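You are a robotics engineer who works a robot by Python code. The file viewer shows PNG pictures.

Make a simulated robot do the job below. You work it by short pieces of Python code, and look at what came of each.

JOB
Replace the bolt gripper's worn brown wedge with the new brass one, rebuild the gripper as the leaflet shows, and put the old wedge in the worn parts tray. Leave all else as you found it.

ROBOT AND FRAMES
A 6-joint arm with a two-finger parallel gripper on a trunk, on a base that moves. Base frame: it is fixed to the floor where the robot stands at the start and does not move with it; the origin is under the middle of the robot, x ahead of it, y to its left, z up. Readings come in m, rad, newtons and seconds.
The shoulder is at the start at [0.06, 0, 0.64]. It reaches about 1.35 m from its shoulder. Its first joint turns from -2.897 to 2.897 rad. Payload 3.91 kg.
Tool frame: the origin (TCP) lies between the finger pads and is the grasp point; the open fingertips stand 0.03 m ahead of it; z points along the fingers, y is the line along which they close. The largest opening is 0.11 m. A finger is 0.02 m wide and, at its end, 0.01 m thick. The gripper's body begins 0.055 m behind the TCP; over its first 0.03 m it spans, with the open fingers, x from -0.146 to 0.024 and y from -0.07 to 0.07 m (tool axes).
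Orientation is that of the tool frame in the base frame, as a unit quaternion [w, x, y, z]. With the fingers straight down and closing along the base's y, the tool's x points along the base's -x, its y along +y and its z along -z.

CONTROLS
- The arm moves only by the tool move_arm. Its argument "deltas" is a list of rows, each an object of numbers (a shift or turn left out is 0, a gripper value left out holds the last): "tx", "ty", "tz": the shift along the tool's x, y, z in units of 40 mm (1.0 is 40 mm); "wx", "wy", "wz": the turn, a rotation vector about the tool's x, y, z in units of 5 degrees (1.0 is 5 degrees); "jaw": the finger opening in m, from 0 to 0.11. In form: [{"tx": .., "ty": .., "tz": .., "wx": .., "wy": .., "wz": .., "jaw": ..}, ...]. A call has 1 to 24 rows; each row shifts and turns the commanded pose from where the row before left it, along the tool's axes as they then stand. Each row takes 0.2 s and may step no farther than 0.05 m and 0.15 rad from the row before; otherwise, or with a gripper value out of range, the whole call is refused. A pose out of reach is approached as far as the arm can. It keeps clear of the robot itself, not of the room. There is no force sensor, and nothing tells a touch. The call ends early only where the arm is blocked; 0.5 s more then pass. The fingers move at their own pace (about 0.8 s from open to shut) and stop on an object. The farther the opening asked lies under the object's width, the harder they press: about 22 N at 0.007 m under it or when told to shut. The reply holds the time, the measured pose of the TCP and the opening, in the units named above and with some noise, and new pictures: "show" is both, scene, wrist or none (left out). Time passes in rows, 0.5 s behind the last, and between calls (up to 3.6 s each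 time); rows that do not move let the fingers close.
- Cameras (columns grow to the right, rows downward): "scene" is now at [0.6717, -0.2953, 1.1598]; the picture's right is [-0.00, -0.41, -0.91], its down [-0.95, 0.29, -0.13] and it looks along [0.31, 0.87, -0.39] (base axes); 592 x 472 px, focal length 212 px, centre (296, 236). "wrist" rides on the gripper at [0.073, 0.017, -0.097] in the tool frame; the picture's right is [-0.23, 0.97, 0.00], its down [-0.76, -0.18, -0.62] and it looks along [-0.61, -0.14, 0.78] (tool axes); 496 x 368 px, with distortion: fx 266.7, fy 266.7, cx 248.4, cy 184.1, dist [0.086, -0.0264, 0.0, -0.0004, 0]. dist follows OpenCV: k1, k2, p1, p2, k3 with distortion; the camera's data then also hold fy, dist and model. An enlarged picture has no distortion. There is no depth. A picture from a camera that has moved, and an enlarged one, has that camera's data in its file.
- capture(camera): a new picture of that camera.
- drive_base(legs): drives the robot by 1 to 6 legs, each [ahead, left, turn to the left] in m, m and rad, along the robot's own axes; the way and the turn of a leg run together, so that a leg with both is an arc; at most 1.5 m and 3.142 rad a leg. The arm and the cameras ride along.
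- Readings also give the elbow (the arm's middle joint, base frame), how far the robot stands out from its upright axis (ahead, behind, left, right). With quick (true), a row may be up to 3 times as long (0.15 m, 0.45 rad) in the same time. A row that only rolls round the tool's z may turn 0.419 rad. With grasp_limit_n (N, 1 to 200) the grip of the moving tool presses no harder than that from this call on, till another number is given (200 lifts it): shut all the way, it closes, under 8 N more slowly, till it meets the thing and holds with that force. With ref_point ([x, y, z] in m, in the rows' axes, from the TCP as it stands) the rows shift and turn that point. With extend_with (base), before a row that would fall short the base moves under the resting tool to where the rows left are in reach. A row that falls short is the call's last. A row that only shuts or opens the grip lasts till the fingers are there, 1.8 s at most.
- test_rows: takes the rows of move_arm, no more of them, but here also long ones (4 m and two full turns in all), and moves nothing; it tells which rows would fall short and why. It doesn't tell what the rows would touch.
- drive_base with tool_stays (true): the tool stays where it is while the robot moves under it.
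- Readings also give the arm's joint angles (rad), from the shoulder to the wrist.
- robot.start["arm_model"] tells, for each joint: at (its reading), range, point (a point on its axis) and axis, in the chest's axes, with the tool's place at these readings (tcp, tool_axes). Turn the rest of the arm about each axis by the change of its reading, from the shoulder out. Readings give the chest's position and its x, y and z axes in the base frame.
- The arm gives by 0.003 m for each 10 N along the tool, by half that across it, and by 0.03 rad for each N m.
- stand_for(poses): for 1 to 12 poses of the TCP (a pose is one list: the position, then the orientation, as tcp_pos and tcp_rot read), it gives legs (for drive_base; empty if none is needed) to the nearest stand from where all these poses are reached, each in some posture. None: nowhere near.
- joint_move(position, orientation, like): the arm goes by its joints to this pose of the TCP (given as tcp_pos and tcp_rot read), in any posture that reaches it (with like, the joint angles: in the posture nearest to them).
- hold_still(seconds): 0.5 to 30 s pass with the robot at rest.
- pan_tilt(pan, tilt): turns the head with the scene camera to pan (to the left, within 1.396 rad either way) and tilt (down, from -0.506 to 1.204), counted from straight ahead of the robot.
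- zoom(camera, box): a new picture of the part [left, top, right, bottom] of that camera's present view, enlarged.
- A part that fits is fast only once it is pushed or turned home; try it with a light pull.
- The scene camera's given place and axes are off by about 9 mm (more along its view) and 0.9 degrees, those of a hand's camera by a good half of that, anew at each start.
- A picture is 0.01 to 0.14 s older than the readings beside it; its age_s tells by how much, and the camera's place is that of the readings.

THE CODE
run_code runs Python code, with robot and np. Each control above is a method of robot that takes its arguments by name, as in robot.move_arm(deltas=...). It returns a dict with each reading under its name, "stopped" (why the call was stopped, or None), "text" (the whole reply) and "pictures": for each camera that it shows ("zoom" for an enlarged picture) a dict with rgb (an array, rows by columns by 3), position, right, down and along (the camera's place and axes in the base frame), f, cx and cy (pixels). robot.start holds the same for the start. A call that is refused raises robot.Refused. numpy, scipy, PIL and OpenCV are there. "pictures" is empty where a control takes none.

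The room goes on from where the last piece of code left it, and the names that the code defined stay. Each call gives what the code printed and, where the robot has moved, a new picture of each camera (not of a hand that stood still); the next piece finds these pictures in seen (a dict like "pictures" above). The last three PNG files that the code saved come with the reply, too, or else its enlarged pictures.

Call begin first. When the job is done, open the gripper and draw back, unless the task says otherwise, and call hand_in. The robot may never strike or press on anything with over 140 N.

Request:
begin()

```text
The code runs in /workdir/runs/start0.
time_s: 0.0
tcp_pos: [0.5308, -0.3773, 1.0679]
tcp_rot: [-0.001, -0.001, 1.0, 0.0]
finger_gap: 0.1097
joint angles: [0.677, 0.01, 0.0, 1.569, 0.0, 1.56, -0.677]
elbow: [0.101, -0.0298, 1.2335]
robot x, y, heading: [0.0012, 0.0001, 0.004]
stands out: [0.682, 0.305, 0.305, 0.447]
chest position: [0.0621, 0.0001, 0.6396]
chest axes: [[1.0, 0.0, -0.0026], [0.0, 1.0, 0.0013], [0.0026, -0.0013, 1.0]]
head pan, tilt: [1.152, -0.319]
at 0 s; pictures: scene, wrist
```

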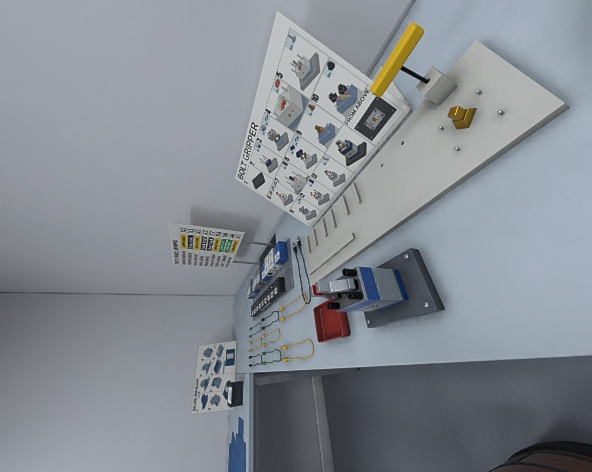

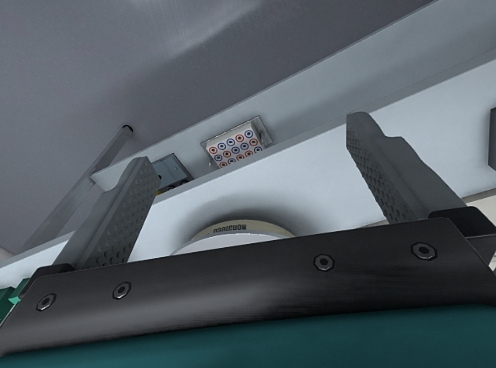

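```python
print(robot.start.keys())
for k,v in robot.start.items():
    if k not in('pictures','text'): print(k,v)
from PIL import Image
def save(p,name,rot=0,scale=1):
    im=Image.fromarray(p['rgb'])
    if rot: im=im.rotate(rot,expand=True,resample=Image.BICUBIC)
    if scale!=1: im=im.resize((int(im.width*scale),int(im.height*scale)),Image.LANCZOS)
    im.save(name)
r=robot.zoom(camera='scene',box=[225,0,425,235])
print({k:(v if k!='rgb' else v.shape) for k,v in r['pictures']['zoom'].items()})
save(r['pictures']['zoom'],'a.png',-90)
r=robot.zoom(camera='scene',box=[300,230,460,350])
save(r['pictures']['zoom'],'b.png',-90)
r=robot.zoom(camera='scene',box=[300,10,580,280])
save(r['pictures']['zoom'],'c.png',-90)
```

```text
dict_keys(['stopped', 'text', 'time_s', 'tcp_pos', 'tcp_rot', 'finger_gap', 'joint angles', 'elbow', 'robot x, y, heading', 'stands out', 'chest position', 'chest axes', 'head pan, tilt', 'pictures', 'arm_model'])
stopped None
time_s 0.0
tcp_pos [0.5308, -0.3773, 1.0679]
tcp_rot [-0.001, -0.001, 1.0, 0.0]
finger_gap 0.1097
joint angles [0.677, 0.01, 0.0, 1.569, 0.0, 1.56, -0.677]
elbow [0.101, -0.0298, 1.2335]
robot x, y, heading [0.0012, 0.0001, 0.004]
stands out [0.682, 0.305, 0.305, 0.447]
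chest position [0.0621, 0.0001, 0.6396]
chest axes [[1.0, 0.0, -0.0026], [0.0, 1.0, 0.0013], [0.0026, -0.0013, 1.0]]
head pan, tilt [1.152, -0.319]
arm_model {'at': [0.67701, 0.00977, 0.0, 1.56975, 0.00052, 1.5605, -0.67701], 'range': [[-2.86234, 2.86234], [-1.46608, 2.05949], [0.0, 0.0], [0.03491, 2.56563], [-2.86234, 2.86234], [-2.00713, 2.00713], [-3.00197, 3.00197]], 'point': [[-0.0013, 0.0007, -0.1493], [-0.0017, 0.0009, 0.0007], [-0.0008, 0.0, 0.1785], [0.0373, -0.0309, 0.5931], [0.174, -0.1408, 0.6384], [0.4641, -0.3739, 0.6362], [0.4644, -0.374, 0.5662]], 'axis': [[0.0026, -0.0013, -1.0], [0.6264, 0.7795, 0.0006], [0.0, 0.0, 0.0], [0.6264, 0.7795, 0.0006], [0.7795, -0.6264, -0.0059], [0.6264, 0.7795, 0.0012], [0.0042, -0.0019, -1.0]], 'slides': [False, False, False, False, False, False, False], 'tcp': [0.4649, -0.3743, 0.4312], 'tool_axes': [[-1.0, 0.0, -0.0042], [0.0, 1.0, -0.0019], [0.0042, -0.0019, -1.0]]}
{'position': array([ 0.6717, -0.2953,  1.1598]), 'right': array([-9.000e-04, -4.067e-01, -9.136e-01]), 'down': array([-0.9493,  0.2875, -0.1271]), 'along': array([ 0.3144,  0.8672, -0.3863]), 'f': 425.4, 'cx': 237.8, 'cy': 474.0, 'age_s': 0.046, 'rgb': (472, 592, 3)}
at 0 s; pictures: a.png, b.png, c.png
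```

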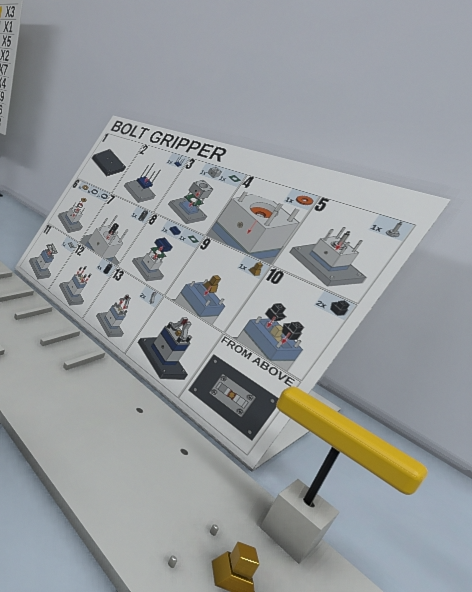

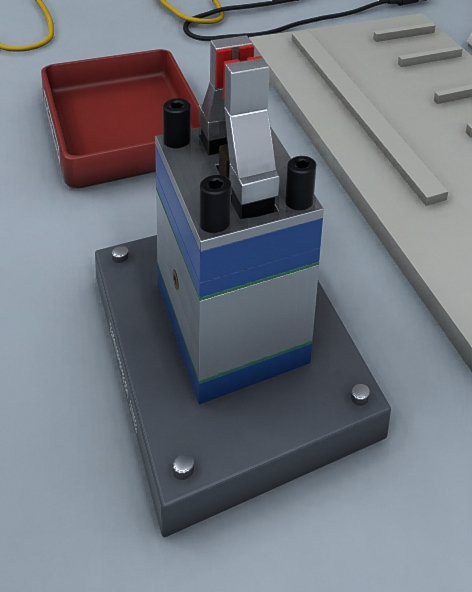

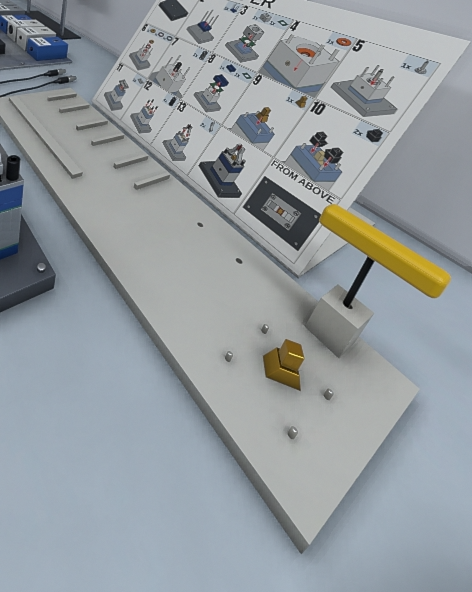

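```python
def cam(p): return {k:(np.round(v,4).tolist() if k!='rgb' else v.shape) for k,v in p.items() if k not in('model',)}
r=robot.pan_tilt(pan=0.6,tilt=-0.319)
print(r['text']); print(cam(r['pictures']['scene'])); save(r['pictures']['scene'],'a.png')
r=robot.pan_tilt(pan=0.0,tilt=0.3)
print(r['text']); print(cam(r['pictures']['scene'])); save(r['pictures']['scene'],'b.png')
r=robot.pan_tilt(pan=-0.8,tilt=0.3)
print(r['text']); print(cam(r['pictures']['scene'])); save(r['pictures']['scene'],'c.png')
```

```text
time_s: 1.4
tcp_pos: [0.531, -0.3774, 1.068]
tcp_rot: [-0.001, -0.001, 1.0, 0.001]
finger_gap: 0.1097
joint angles: [0.677, 0.01, 0.0, 1.569, 0.0, 1.562, -0.677]
elbow: [0.101, -0.0298, 1.2335]
robot x, y, heading: [0.0012, 0.0001, 0.004]
stands out: [0.683, 0.305, 0.305, 0.447]
chest position: [0.0621, 0.0001, 0.6396]
chest axes: [[1.0, 0.0, -0.0026], [0.0, 1.0, 0.0013], [0.0026, -0.0013, 1.0]]
head pan, tilt: [0.599, -0.319]
{'position': [0.6718, -0.3268, 1.1223], 'right': [-0.0011, -0.825, -0.5652], 'down': [-0.9497, 0.1779, -0.2577], 'along': [0.3132, 0.5365, -0.7837], 'f': 211.8, 'cx': 296.0, 'cy': 236.0, 'age_s': 0.019, 'rgb': (472, 592, 3)}
time_s: 2.8
tcp_pos: [0.5309, -0.3774, 1.068]
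tcp_rot: [-0.001, -0.001, 1.0, 0.001]
finger_gap: 0.1097
joint angles: [0.677, 0.01, 0.0, 1.569, 0.0, 1.562, -0.677]
elbow: [0.101, -0.0298, 1.2335]
robot x, y, heading: [0.0012, 0.0001, 0.004]
stands out: [0.648, 0.305, 0.305, 0.447]
chest position: [0.0621, 0.0001, 0.6396]
chest axes: [[1.0, 0.0, -0.0026], [0.0, 1.0, 0.0013], [0.0026, -0.0013, 1.0]]
head pan, tilt: [-0.002, 0.3]
{'position': [0.6092, -0.3774, 1.0908], 'right': [0.0, -1.0, -0.0003], 'down': [-0.9549, -0.0001, 0.297], 'along': [-0.297, 0.0002, -0.9549], 'f': 211.8, 'cx': 296.0, 'cy': 236.0, 'age_s': 0.031, 'rgb': (472, 592, 3)}
time_s: 4.3
tcp_pos: [0.5309, -0.3774, 1.068]
tcp_rot: [-0.001, -0.001, 1.0, 0.001]
finger_gap: 0.1097
joint angles: [0.677, 0.01, 0.0, 1.569, 0.0, 1.562, -0.677]
elbow: [0.101, -0.0298, 1.2335]
robot x, y, heading: [0.0012, 0.0001, 0.004]
stands out: [0.648, 0.305, 0.305, 0.469]
chest position: [0.0621, 0.0001, 0.6396]
chest axes: [[1.0, 0.0, -0.0026], [0.0, 1.0, 0.0013], [0.0026, -0.0013, 1.0]]
head pan, tilt: [-0.798, 0.3]
{'position': [0.6093, -0.4529, 1.1226], 'right': [0.0014, -0.6995, 0.7146], 'down': [-0.955, 0.211, 0.2084], 'along': [-0.2965, -0.6828, -0.6677], 'f': 211.8, 'cx': 296.0, 'cy': 236.0, 'age_s': 0.03, 'rgb': (472, 592, 3)}
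at 4 s; pictures: scene, wrist, a.png, b.png, c.png
```

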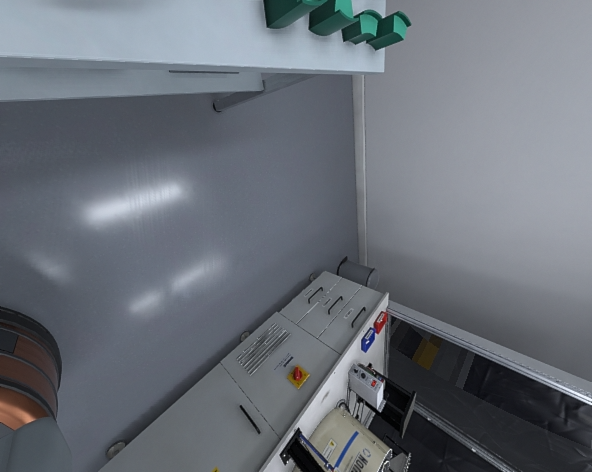

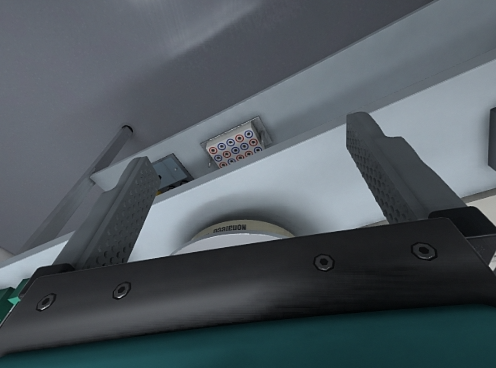

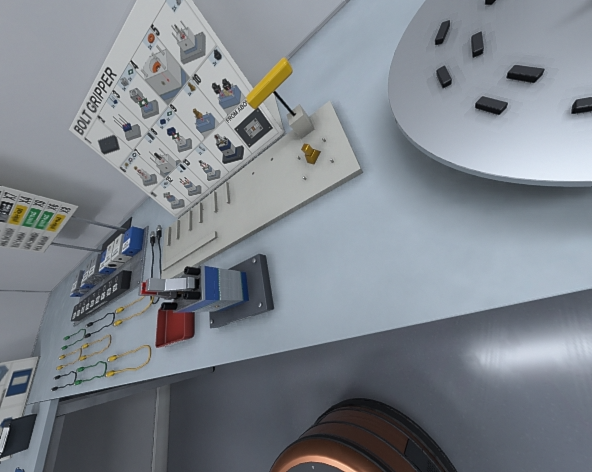

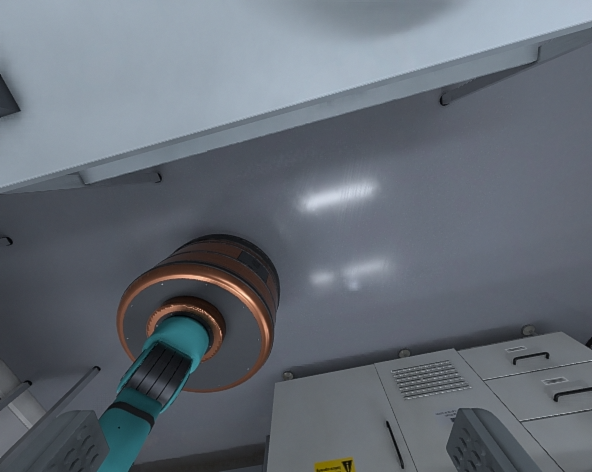

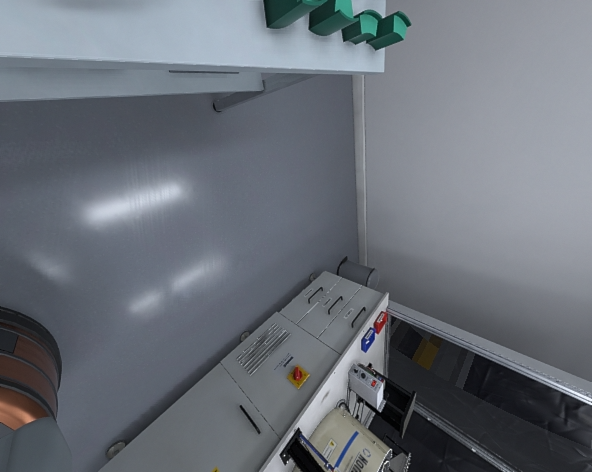

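```python
open('lib.py','w').write('''
import numpy as np, cv2, pickle, os
from PIL import Image, ImageDraw
from scipy.spatial.transform import Rotation as Rot
def q2R(q): return Rot.from_quat([q[1],q[2],q[3],q[0]]).as_matrix()
def R2q(R):
    q=Rot.from_matrix(R).as_quat(); return [float(q[3]),float(q[0]),float(q[1]),float(q[2])]
def Rz(a): return Rot.from_rotvec([0,0,a]).as_matrix()
def Ry(a): return Rot.from_rotvec([0,a,0]).as_matrix()
def Rx(a): return Rot.from_rotvec([a,0,0]).as_matrix()
def camR(p): 
    M=np.array([p['right'],p['down'],p['along']],float).T
    u,s,v=np.linalg.svd(M); return u@v
def norm_xy(p,u,v):
    if p.get('dist') is not None:
        K=np.array([[p['f'],0,p['cx']],[0,p.get('fy',p['f']),p['cy']],[0,0,1]])
        return cv2.undistortPoints(np.array([[[u,v]]],float),K,np.array(p['dist'],float))[0,0]
    return np.array([(u-p['cx'])/p['f'],(v-p['cy'])/p['f']])
def ray(p,u,v):
    x,y=norm_xy(p,u,v)
    d=camR(p)@np.array([x,y,1.]); return np.array(p['position'],float),d/np.linalg.norm(d)
def hit(p,u,v,z):
    o,d=ray(p,u,v); return o+d*(z-o[2])/d[2]
def tri(obs):
    A=np.zeros((3,3));b=np.zeros(3);rs=[]
    for p,u,v in obs:
        o,d=ray(p,u,v);M=np.eye(3)-np.outer(d,d);A+=M;b+=M@o;rs.append((M,o))
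    X=np.linalg.solve(A,b)
    return X,[float(np.linalg.norm(M@(X-o))) for M,o in rs]
def proj(p,X):
    X=np.atleast_2d(X); c=(X-np.array(p['position']))@camR(p)
    if p.get('dist') is not None:
        K=np.array([[p['f'],0,p['cx']],[0,p.get('fy',p['f']),p['cy']],[0,0,1]])
        return cv2.projectPoints(c.astype(float),np.zeros(3),np.zeros(3),K,np.array(p['dist'],float))[0][:,0]
    return np.c_[p['cx']+p['f']*c[:,0]/c[:,2],p['cy']+p['f']*c[:,1]/c[:,2]]
''')
exec(open('lib.py').read())
p0=robot.start['pictures']['scene']
p1={'position': [0.6718, -0.3268, 1.1223], 'right': [-0.0011, -0.825, -0.5652], 'down': [-0.9497, 0.1779, -0.2577], 'along': [0.3132, 0.5365, -0.7837], 'f': 211.8, 'cx': 296.0, 'cy': 236.0}
for n,a,b in [('mat corner',(570,107),(361,170)),('mat back',(476,40),(340,101)),('base fr',(444,309),(273,311)),('base bk',(412,249),(260,254)),('wedge',(462,116),(311,154)),('leaf top l',(235,179),(69,130)),('leaf bot l',(308,226),(178,218)),('leaf bot r',(411,110),(283,133)),('tray',(319,341),(157,346))]:
    print(n,*tri([(p0,*a),(p1,*b)]))
print(cam(robot.start['pictures']['wrist']), robot.start['pictures']['wrist'].keys())
```

```text
mat corner [ 0.83695546 -0.26473809  0.88395725] [0.0003085771101397757, 0.0003085771101398032]
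mat back [ 1.18721784 -0.18516592  0.70830398] [0.0004421122650631212, 0.0004421122650634576]
base fr [ 0.66611976 -0.10299273  0.85827307] [0.0017955688909908204, 0.0017955688909908727]
base bk [ 0.75452272 -0.08079621  0.87000406] [4.192949794672443e-06, 4.1929497949205276e-06]
wedge [ 0.90095349 -0.19036949  0.88043818] [0.0014269224699372145, 0.0014269224699369391]
leaf top l [1.05396927 0.3151728  1.09932651] [0.0014108390318318326, 0.0014108390318316128]
leaf bot l [0.99041421 0.45320818 0.76871538] [0.005127542074447298, 0.005127542074447714]
leaf bot r [ 0.98634505 -0.12439932  0.8700262 ] [0.0007732339074496529, 0.0007732339074497353]
tray [0.58787974 0.22160748 0.86614831] [0.00011612005524367628, 0.00011612005524365102]
{'position': [0.4568, -0.3613, 1.1645], 'right': [0.2271, 0.9738, 0.0009], 'down': [0.7631, -0.1785, 0.6211], 'along': [0.605, -0.1404, -0.7838], 'f': 266.7, 'cx': 248.4, 'cy': 184.1, 'fy': 266.7, 'dist': [0.086, -0.0264, 0.0, -0.0004, 0.0], 'age_s': 0.032, 'rgb': (368, 496, 3)} dict_keys(['position', 'right', 'down', 'along', 'f', 'cx', 'cy', 'fy', 'dist', 'model', 'age_s', 'rgb'])
at 4 s; pictures: none, as the robot has not moved
```

```python
open('lib2.py','w').write('''
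class S: pass
def upd(r):
    S.last=r; S.p=np.array(r['tcp_pos']); S.R=q2R(r['tcp_rot']); S.gap=r['finger_gap']; S.q=r['joint angles']
    if r.get('stopped'): print('STOPPED',r['stopped'])
    return r
def rows_to(p0,R0,p1,R1,step=0.04,astep=0.12,jaw=None):
    rv=Rot.from_matrix(R0.T@R1).as_rotvec(); d=np.array(p1)-p0
    n=int(max(1,np.ceil(np.linalg.norm(d)/step-1e-9),np.ceil(np.linalg.norm(rv)/astep-1e-9)))
    rows=[];R=R0.copy()
    for i in range(n):
        t=R.T@(d/n)/0.04; w=np.degrees(rv/n)/5
        row=dict(tx=float(t[0]),ty=float(t[1]),tz=float(t[2]),wx=float(w[0]),wy=float(w[1]),wz=float(w[2]))
        if jaw is not None: row['jaw']=float(jaw)
        rows.append(row); R=R@Rot.from_rotvec(rv/n).as_matrix()
    return rows
def Rdown(yaw=0,pitch=0):
    # yaw about base z; pitch>0 tips the fingers forward
    return Rz(yaw)@Ry(-pitch)@np.diag([-1.,1,-1])
def state():
    e=Rot.from_matrix(S.R@np.diag([-1.,1,-1])).as_euler('ZYX',degrees=True)
    print('t',S.last['time_s'],'p',np.round(S.p,4),'ypr',np.round(e,2),'gap',S.gap,'q',S.q)
''')
exec(open('lib2.py').read())
upd(robot.pan_tilt(pan=0,tilt=-0.5))
pz={'position': [0.6092, -0.3774, 1.0908], 'right': [0.0, -1.0, -0.0003], 'down': [-0.9549, -0.0001, 0.297], 'along': [-0.297, 0.0002, -0.9549], 'f': 211.8, 'cx': 296.0, 'cy': 236.0}
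a=hit(pz,0,187,0.85);b=hit(pz,592,21,0.85);print(a,b,np.degrees(np.arctan2(*(a-b)[:2])))
rows=rows_to(S.p,S.R,[0.53,-0.377,1.22],Rdown())
upd(robot.move_arm(deltas=rows)); state()
rows=rows_to(S.p,S.R,[0.66,0.0,1.22],Rdown(0.2,0.35))
print(robot.test_rows(deltas=rows)['text'])
upd(robot.move_arm(deltas=rows)); state()
```

```text
[ 0.59128937 -0.04844736  0.85      ] [ 0.7380262  -0.64511758  0.85      ] -13.816350897823137
t 7.9 p [ 0.5292 -0.3757  1.2206] ypr [0.11 0.11 0.11] gap 0.1097 q [0.675, 0.068, 0.0, 1.216, 0.0, 1.859, -0.675]
every row is in reach
t 11.4 p [0.6613 0.0023 1.2189] ypr [ 11.26 -20.21  -0.38] gap 0.1097 q [0.021, -0.065, 0.0, 1.386, 0.068, 1.473, -0.215]
at 11 s; pictures: scene, wrist
```

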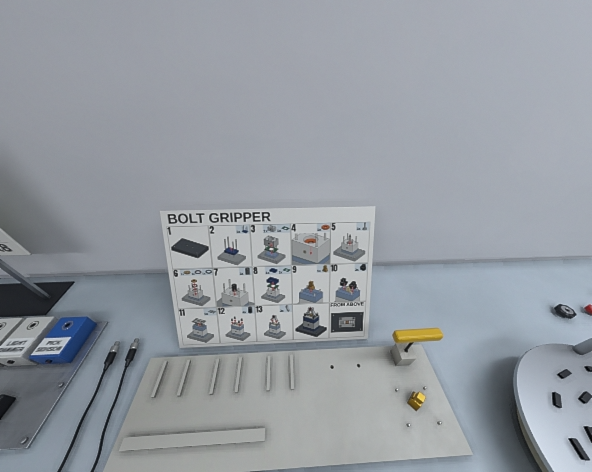

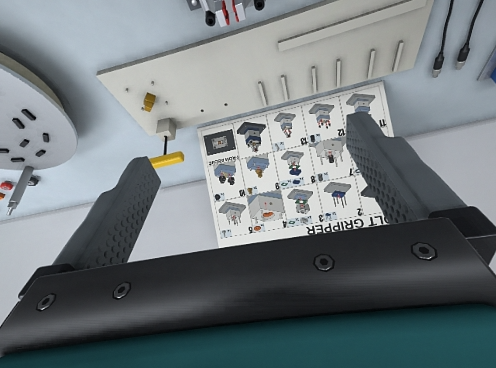

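```python
print(cam(seen['scene']))
V={}
V['s1']=seen['scene'];V['w1']=seen['wrist']
def zoom(box,name,camera='scene',scale=1,rot=0):
    p=robot.zoom(camera=camera,box=[int(round(x)) for x in box])['pictures']['zoom']
    if name: save(p,name,rot,scale)
    return p
zoom([155,200,385,355],'a.png',scale=2)
```

```text
{'position': [0.7864, 0.0273, 1.3221], 'right': [0.1963, -0.9805, 0.0061], 'down': [-0.6455, -0.1339, -0.7519], 'along': [0.7381, 0.1436, -0.6592], 'f': 211.8, 'cx': 296.0, 'cy': 236.0, 'age_s': 0.043, 'rgb': (472, 592, 3)}
at 11 s; pictures: a.png
```

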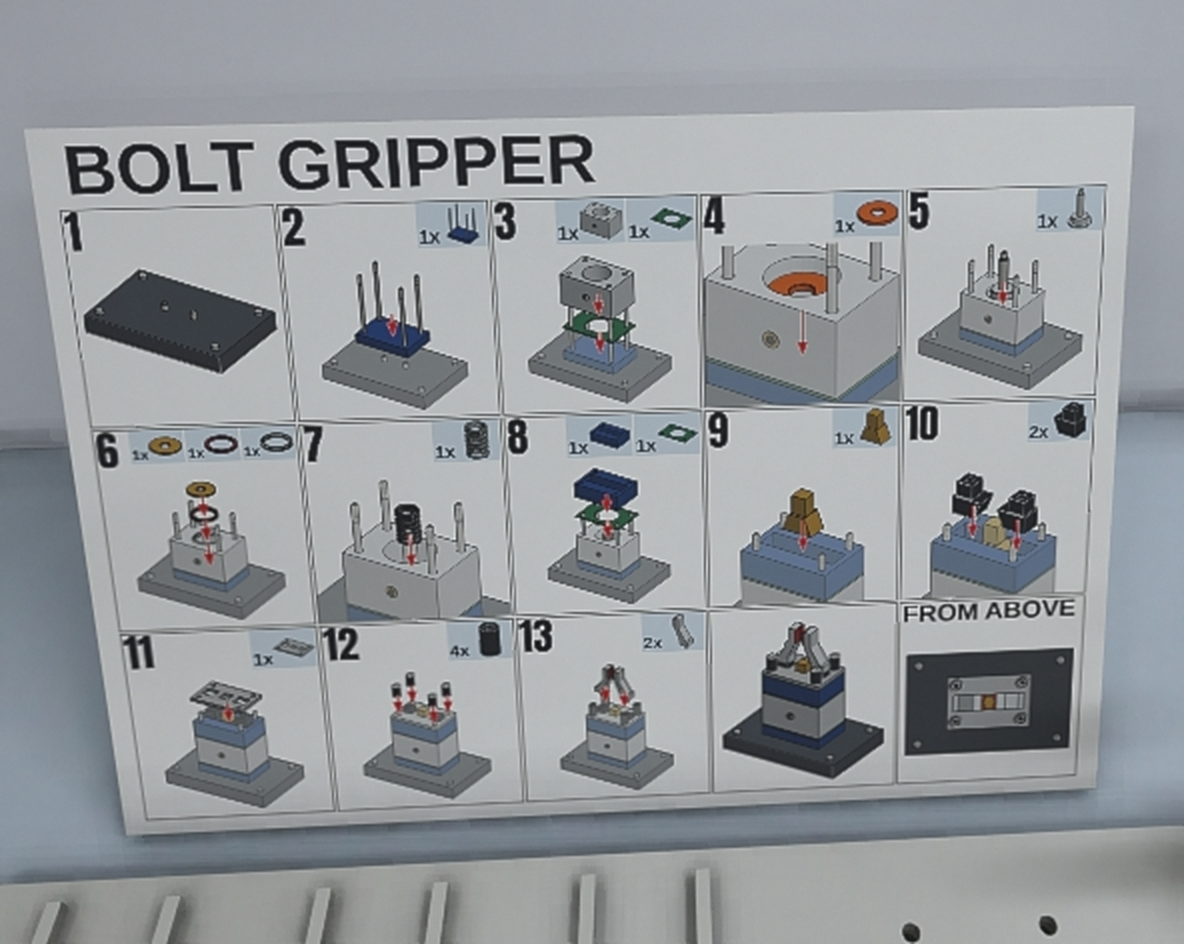

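```python
zoom([290,258,332,300],'a.png',scale=2)
zoom([326,258,368,300],'b.png',scale=2)
zoom([178,303,222,345],'c.png',scale=2)
```

```text
at 11 s; pictures: a.png, b.png, c.png
```

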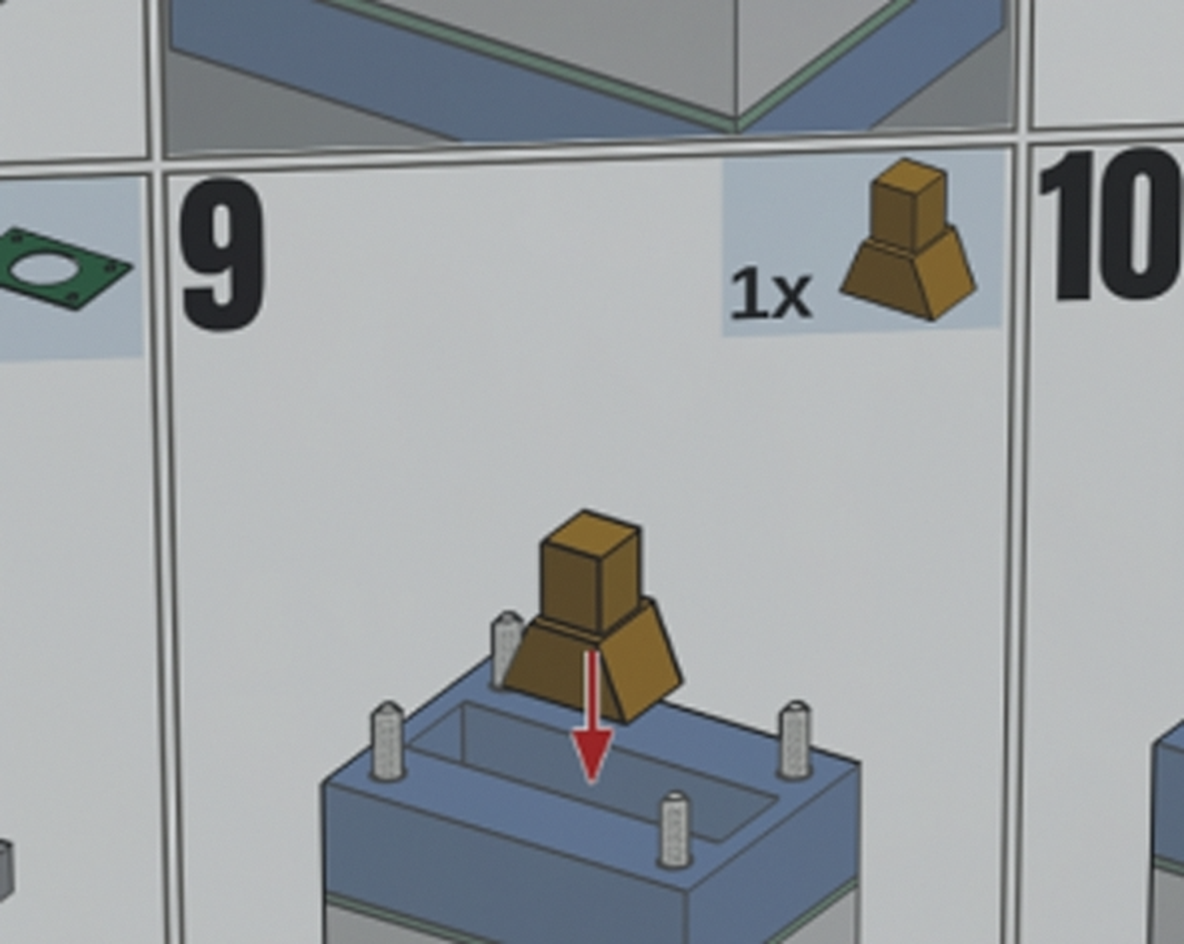

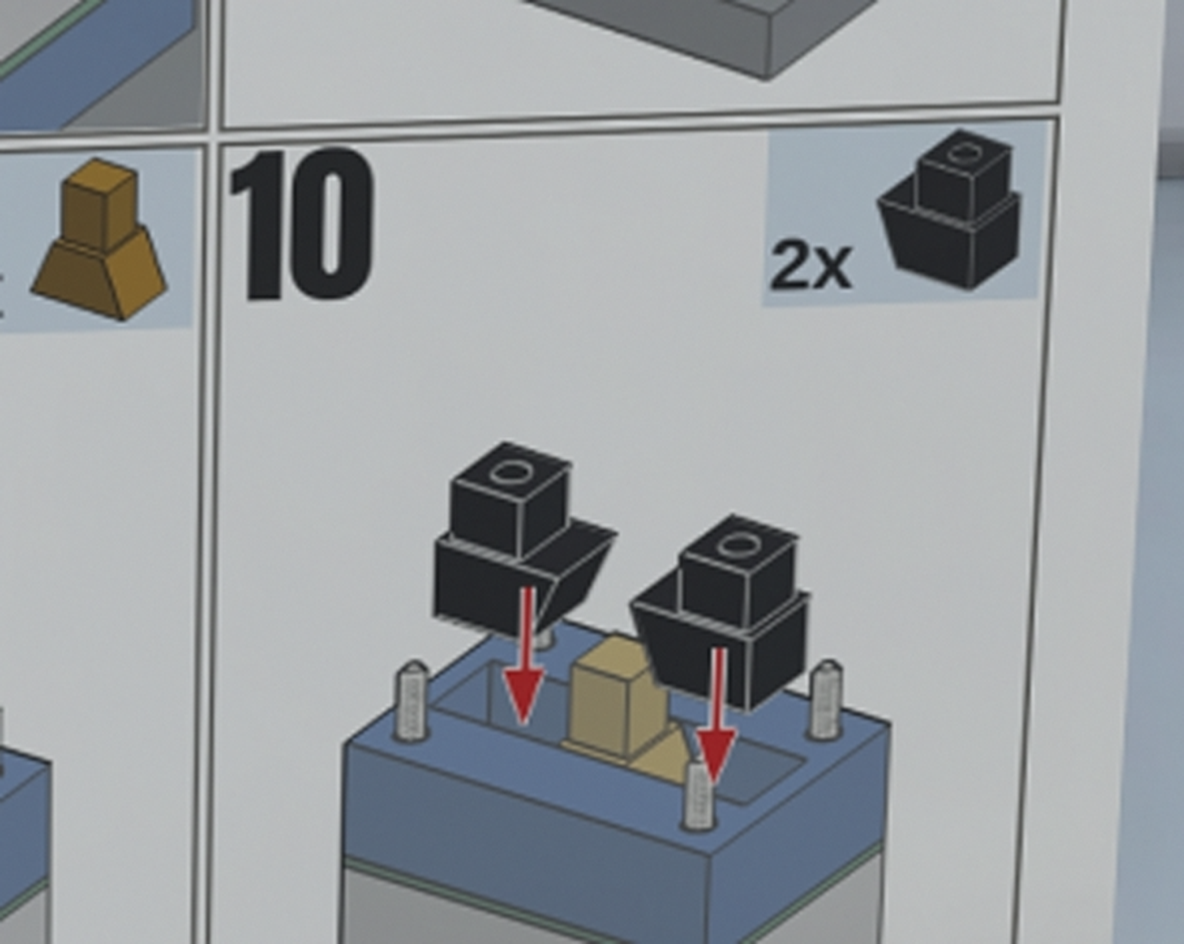

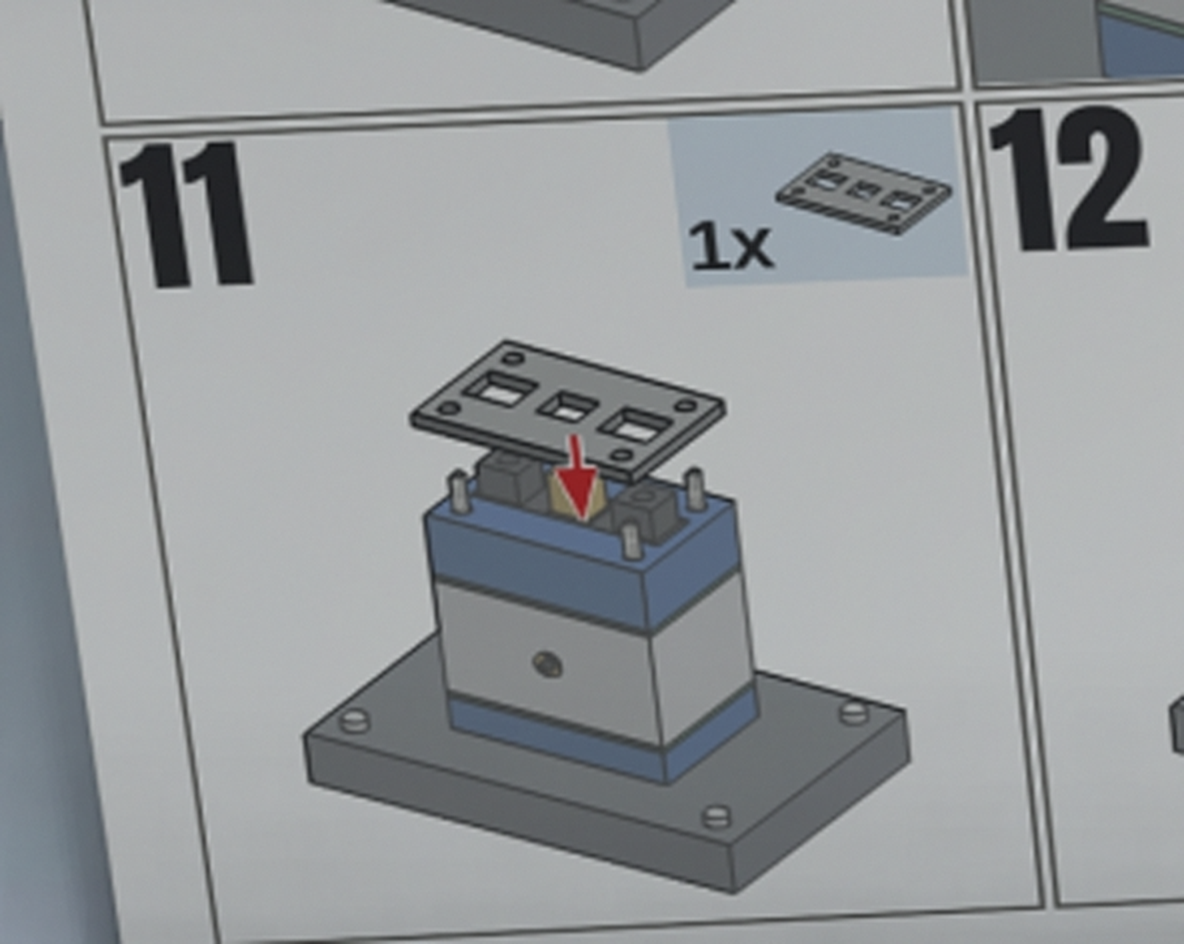

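```python
zoom([216,302,260,344],'a.png',scale=2)
zoom([254,300,298,342],'b.png',scale=2)
zoom([292,298,368,340],'c.png',scale=2)
```

```text
at 11 s; pictures: a.png, b.png, c.png
```

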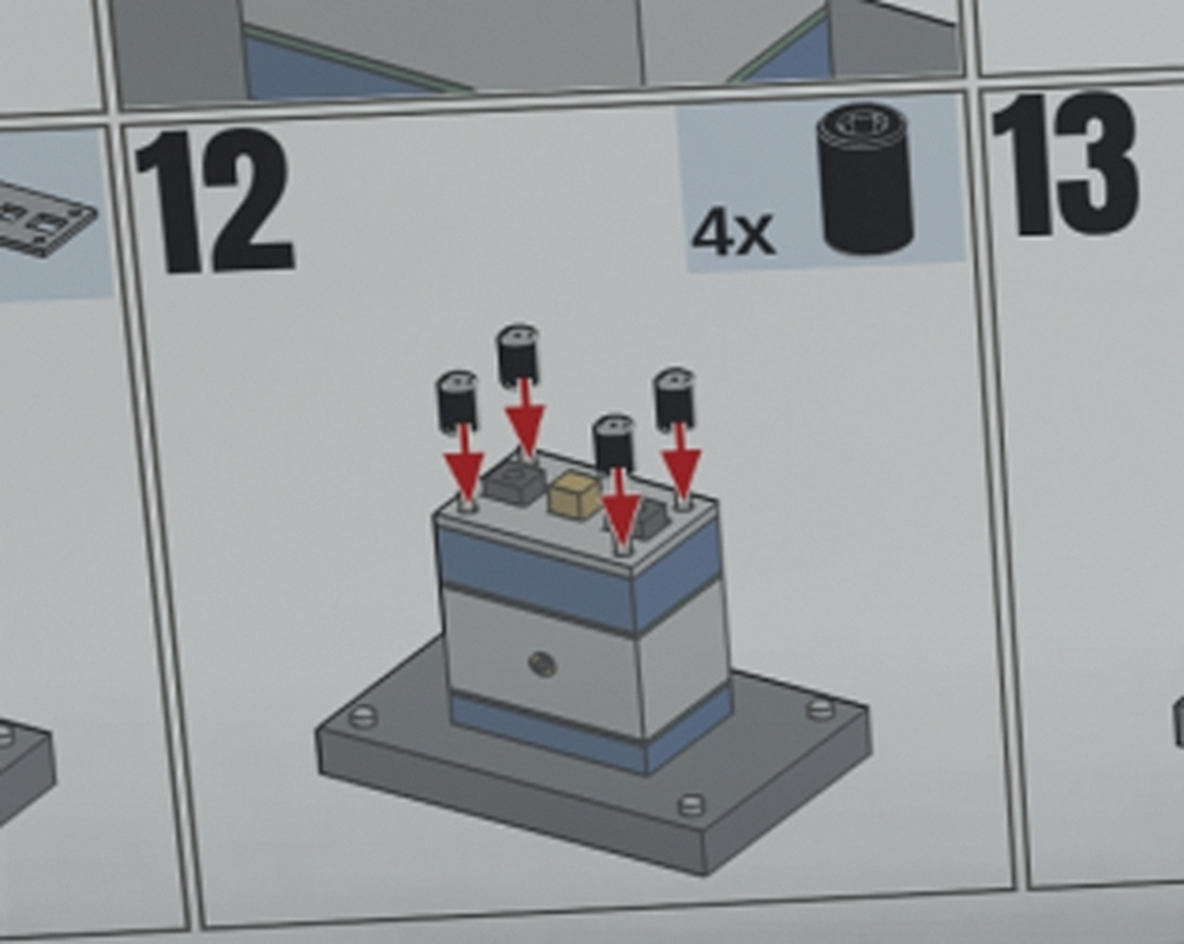

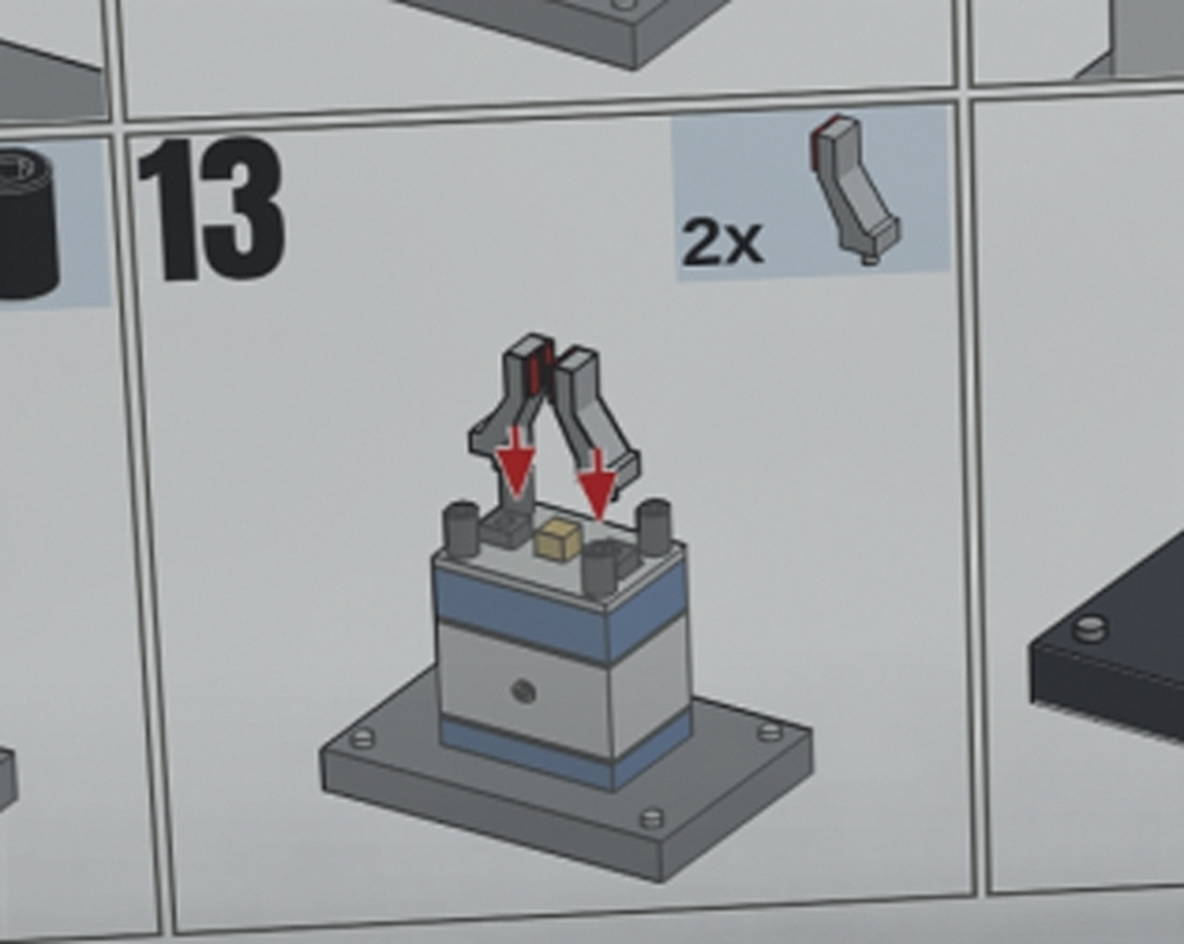

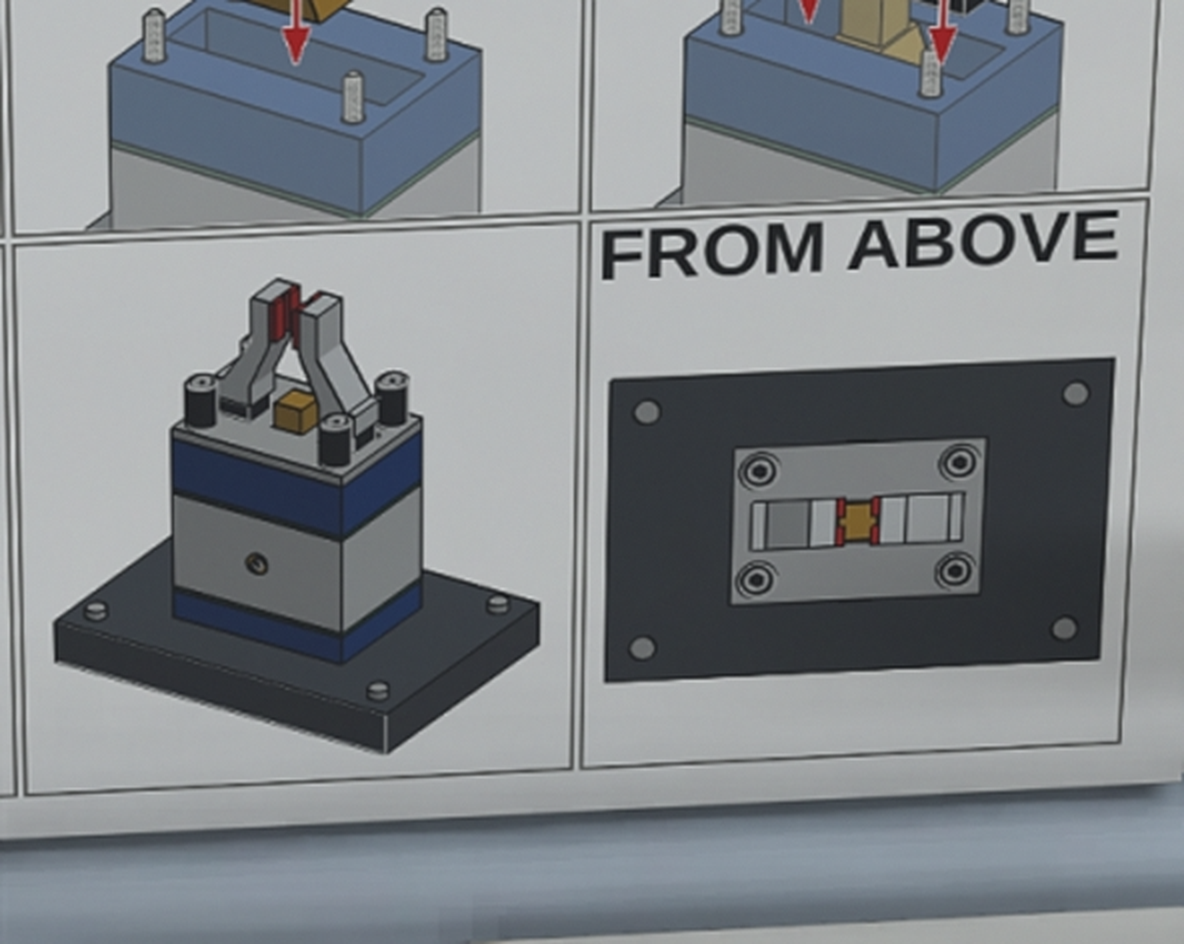

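```python
YAW=np.radians(13.8)
def go(p,R,jaw=None,step=0.04,astep=0.12,**kw):
    rows=rows_to(S.p,S.R,p,R,step,astep,jaw)
    for i in range(0,len(rows),24):
        r=upd(robot.move_arm(deltas=rows[i:i+24],**kw))
        if r['stopped']: break
    return r
go([0.50,-0.04,1.12],Rdown(YAW,0.0)); state()
for i in range(3):
    upd(robot.move_arm(deltas=[{}])); state()
for i in range(3):
    go([0.50,-0.04,1.12],Rdown(YAW,0.0)); state()
```

```text
t 13.0 p [ 0.4994 -0.0418  1.1191] ypr [13.78 -0.09 -0.24] gap 0.1097 q [0.096, -0.251, 0.0, 1.723, 0.0, 1.665, -0.337]
t 13.3 p [ 0.499  -0.0418  1.1192] ypr [13.78  0.03 -0.23] gap 0.1097 q [0.096, -0.251, 0.0, 1.723, -0.002, 1.667, -0.337]
t 13.6 p [ 0.4991 -0.0417  1.1193] ypr [13.78  0.03 -0.23] gap 0.1097 q [0.096, -0.251, 0.0, 1.723, -0.002, 1.667, -0.337]
t 13.9 p [ 0.4991 -0.0417  1.1193] ypr [13.78  0.03 -0.23] gap 0.1097 q [0.096, -0.251, 0.0, 1.723, -0.002, 1.667, -0.337]
t 14.7 p [ 0.4988 -0.0404  1.1198] ypr [13.78 -0.05  0.45] gap 0.1097 q [0.096, -0.248, 0.0, 1.719, 0.007, 1.672, -0.337]
t 15.2 p [ 0.5003 -0.0413  1.1207] ypr [1.389e+01 1.100e-01 1.000e-02] gap 0.1097 q [0.093, -0.246, 0.0, 1.717, 0.0, 1.669, -0.333]
t 15.9 p [ 0.5015 -0.0388  1.1198] ypr [13.89  0.13 -0.1 ] gap 0.1097 q [0.089, -0.246, 0.0, 1.717, -0.002, 1.669, -0.33]
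at 16 s; pictures: scene, wrist
```

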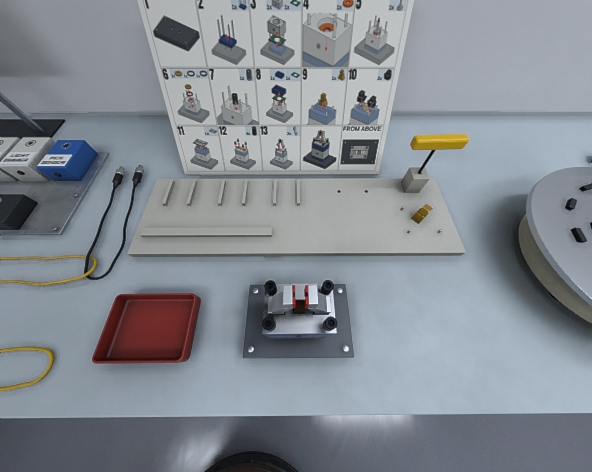

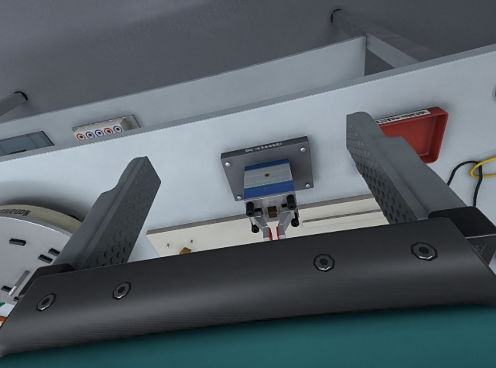

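```python
import time
V['s2']=seen['scene'];V['w2']=seen['wrist']
zoom([255,265,345,345],'a.png',scale=2)
zoom([320,120,480,260],'b.png',scale=2)
zoom([120,160,320,270],'c.png',scale=2)
t=time.time()
p0_=S.p.copy()
for ax in ['tx','ty']:
  for sgn in (1,-1):
    for i in range(8):
        upd(robot.move_arm(deltas=[{ax:sgn*0.0005/0.04}])); print(ax,sgn,np.round((S.p-p0_)@Rdown(YAW)*1000,1),np.round(np.degrees(Rot.from_matrix(Rdown(YAW).T@S.R).as_rotvec()),2),S.q)
print(time.time()-t)
```

```text
tx 1 [-0.   0.1  0.1] [ 0.1   0.13 -0.09] [0.089, -0.246, 0.0, 1.719, -0.002, 1.669, -0.328]
tx 1 [ 1.6 -0.4  0.4] [-0.01  0.11 -0.09] [0.089, -0.248, 0.0, 1.719, -0.002, 1.669, -0.33]
tx 1 [ 1.6 -0.4  0.4] [-0.01  0.11 -0.09] [0.091, -0.248, 0.0, 1.719, -0.002, 1.669, -0.33]
tx 1 [ 2.6 -0.4 -0.3] [-0.01  0.11 -0.09] [0.091, -0.25, 0.0, 1.721, -0.002, 1.669, -0.332]
tx 1 [ 2.9 -0.9  0.3] [-0.01  0.11 -0.09] [0.093, -0.25, 0.0, 1.721, -0.002, 1.67, -0.333]
tx 1 [ 2.9 -0.9  0.4] [-0.01  0.11 -0.09] [0.093, -0.25, 0.0, 1.721, -0.002, 1.67, -0.333]
tx 1 [ 2.9 -0.9  0.4] [ 0.1   0.13 -0.09] [0.093, -0.25, 0.0, 1.721, -0.002, 1.67, -0.333]
tx 1 [ 3.6 -0.8 -0.5] [ 0.1   0.13 -0.09] [0.093, -0.253, 0.0, 1.723, -0.002, 1.67, -0.333]
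tx -1 [ 3.5 -0.8 -0.4] [ 0.1   0.13 -0.09] [0.093, -0.253, 0.0, 1.723, -0.002, 1.67, -0.333]
tx -1 [ 3.4 -1.1  0.4] [-0.01  0.11 -0.09] [0.093, -0.251, 0.0, 1.723, -0.002, 1.669, -0.332]
tx -1 [ 3.5 -1.1  0.3] [ 0.1   0.13 -0.09] [0.093, -0.251, 0.0, 1.723, -0.002, 1.669, -0.332]
tx -1 [ 2.7 -1.  -0.7] [-0.01  0.11 -0.09] [0.093, -0.25, 0.0, 1.721, -0.002, 1.669, -0.332]
tx -1 [ 2.1 -1.   0.2] [ 0.1   0.13 -0.09] [0.091, -0.25, 0.0, 1.721, -0.002, 1.669, -0.332]
tx -1 [ 1.9 -1.2  0. ] [ 0.1   0.13 -0.09] [0.091, -0.248, 0.0, 1.719, -0.002, 1.669, -0.332]
tx -1 [ 1.9 -1.2 -0.1] [ 0.1   0.13 -0.09] [0.091, -0.248, 0.0, 1.719, -0.002, 1.669, -0.332]
tx -1 [ 0.2 -1.3  0.5] [-0.01  0.11 -0.09] [0.091, -0.246, 0.0, 1.717, -0.002, 1.669, -0.332]
ty 1 [1.2 0.1 0.3] [ 0.1   0.13 -0.09] [0.089, -0.246, 0.0, 1.717, -0.002, 1.669, -0.33]
ty 1 [-0.3 -0.6  0.1] [ 0.1   0.13 -0.09] [0.087, -0.246, 0.0, 1.719, -0.002, 1.669, -0.328]
ty 1 [-0.9  1.3  0. ] [ 0.1   0.13 -0.09] [0.086, -0.246, 0.0, 1.719, -0.002, 1.669, -0.326]
ty 1 [0.1 1.6 0.5] [ 0.1   0.13 -0.09] [0.086, -0.246, 0.0, 1.719, -0.002, 1.669, -0.325]
ty 1 [-0.3  1.3  0.7] [ 0.1   0.13 -0.09] [0.084, -0.246, 0.0, 1.719, -0.002, 1.669, -0.325]
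ty 1 [-0.4  3.1 -0.2] [ 0.1   0.13 -0.09] [0.082, -0.248, 0.0, 1.719, -0.002, 1.669, -0.323]
ty 1 [0.4 2.6 0.5] [ 0.1   0.13 -0.09] [0.08, -0.248, 0.0, 1.717, -0.002, 1.67, -0.321]
ty 1 [0.3 2.6 0.4] [ 0.1   0.13 -0.09] [0.08, -0.248, 0.0, 1.717, -0.002, 1.67, -0.321]
ty -1 [0.3 2.6 0.4] [ 0.1   0.13 -0.09] [0.08, -0.248, 0.0, 1.717, -0.002, 1.67, -0.321]
ty -1 [0.3 2.6 0.4] [ 0.1   0.13 -0.09] [0.08, -0.248, 0.0, 1.717, -0.002, 1.67, -0.321]
ty -1 [0.3 2.2 0.5] [ 0.1   0.13 -0.09] [0.08, -0.246, 0.0, 1.717, -0.002, 1.67, -0.321]
ty -1 [0.4 1.8 0.6] [-0.01  0.11 -0.09] [0.084, -0.248, 0.0, 1.719, -0.002, 1.67, -0.323]
ty -1 [1.5 0.2 0.5] [-0.01  0.11 -0.09] [0.086, -0.246, 0.0, 1.717, -0.002, 1.669, -0.326]
ty -1 [1.5 0.1 0.5] [ 0.1   0.13 -0.09] [0.086, -0.246, 0.0, 1.717, -0.002, 1.669, -0.326]
ty -1 [0.3 0.2 0.2] [ 0.1   0.13 -0.09] [0.087, -0.244, 0.0, 1.716, -0.002, 1.669, -0.328]
ty -1 [ 0.4 -0.1  0.2] [ 0.1   0.13 -0.09] [0.087, -0.244, 0.0, 1.716, -0.002, 1.669, -0.328]
16.87083101272583
at 30 s; pictures: scene, wrist, a.png, b.png, c.png
```

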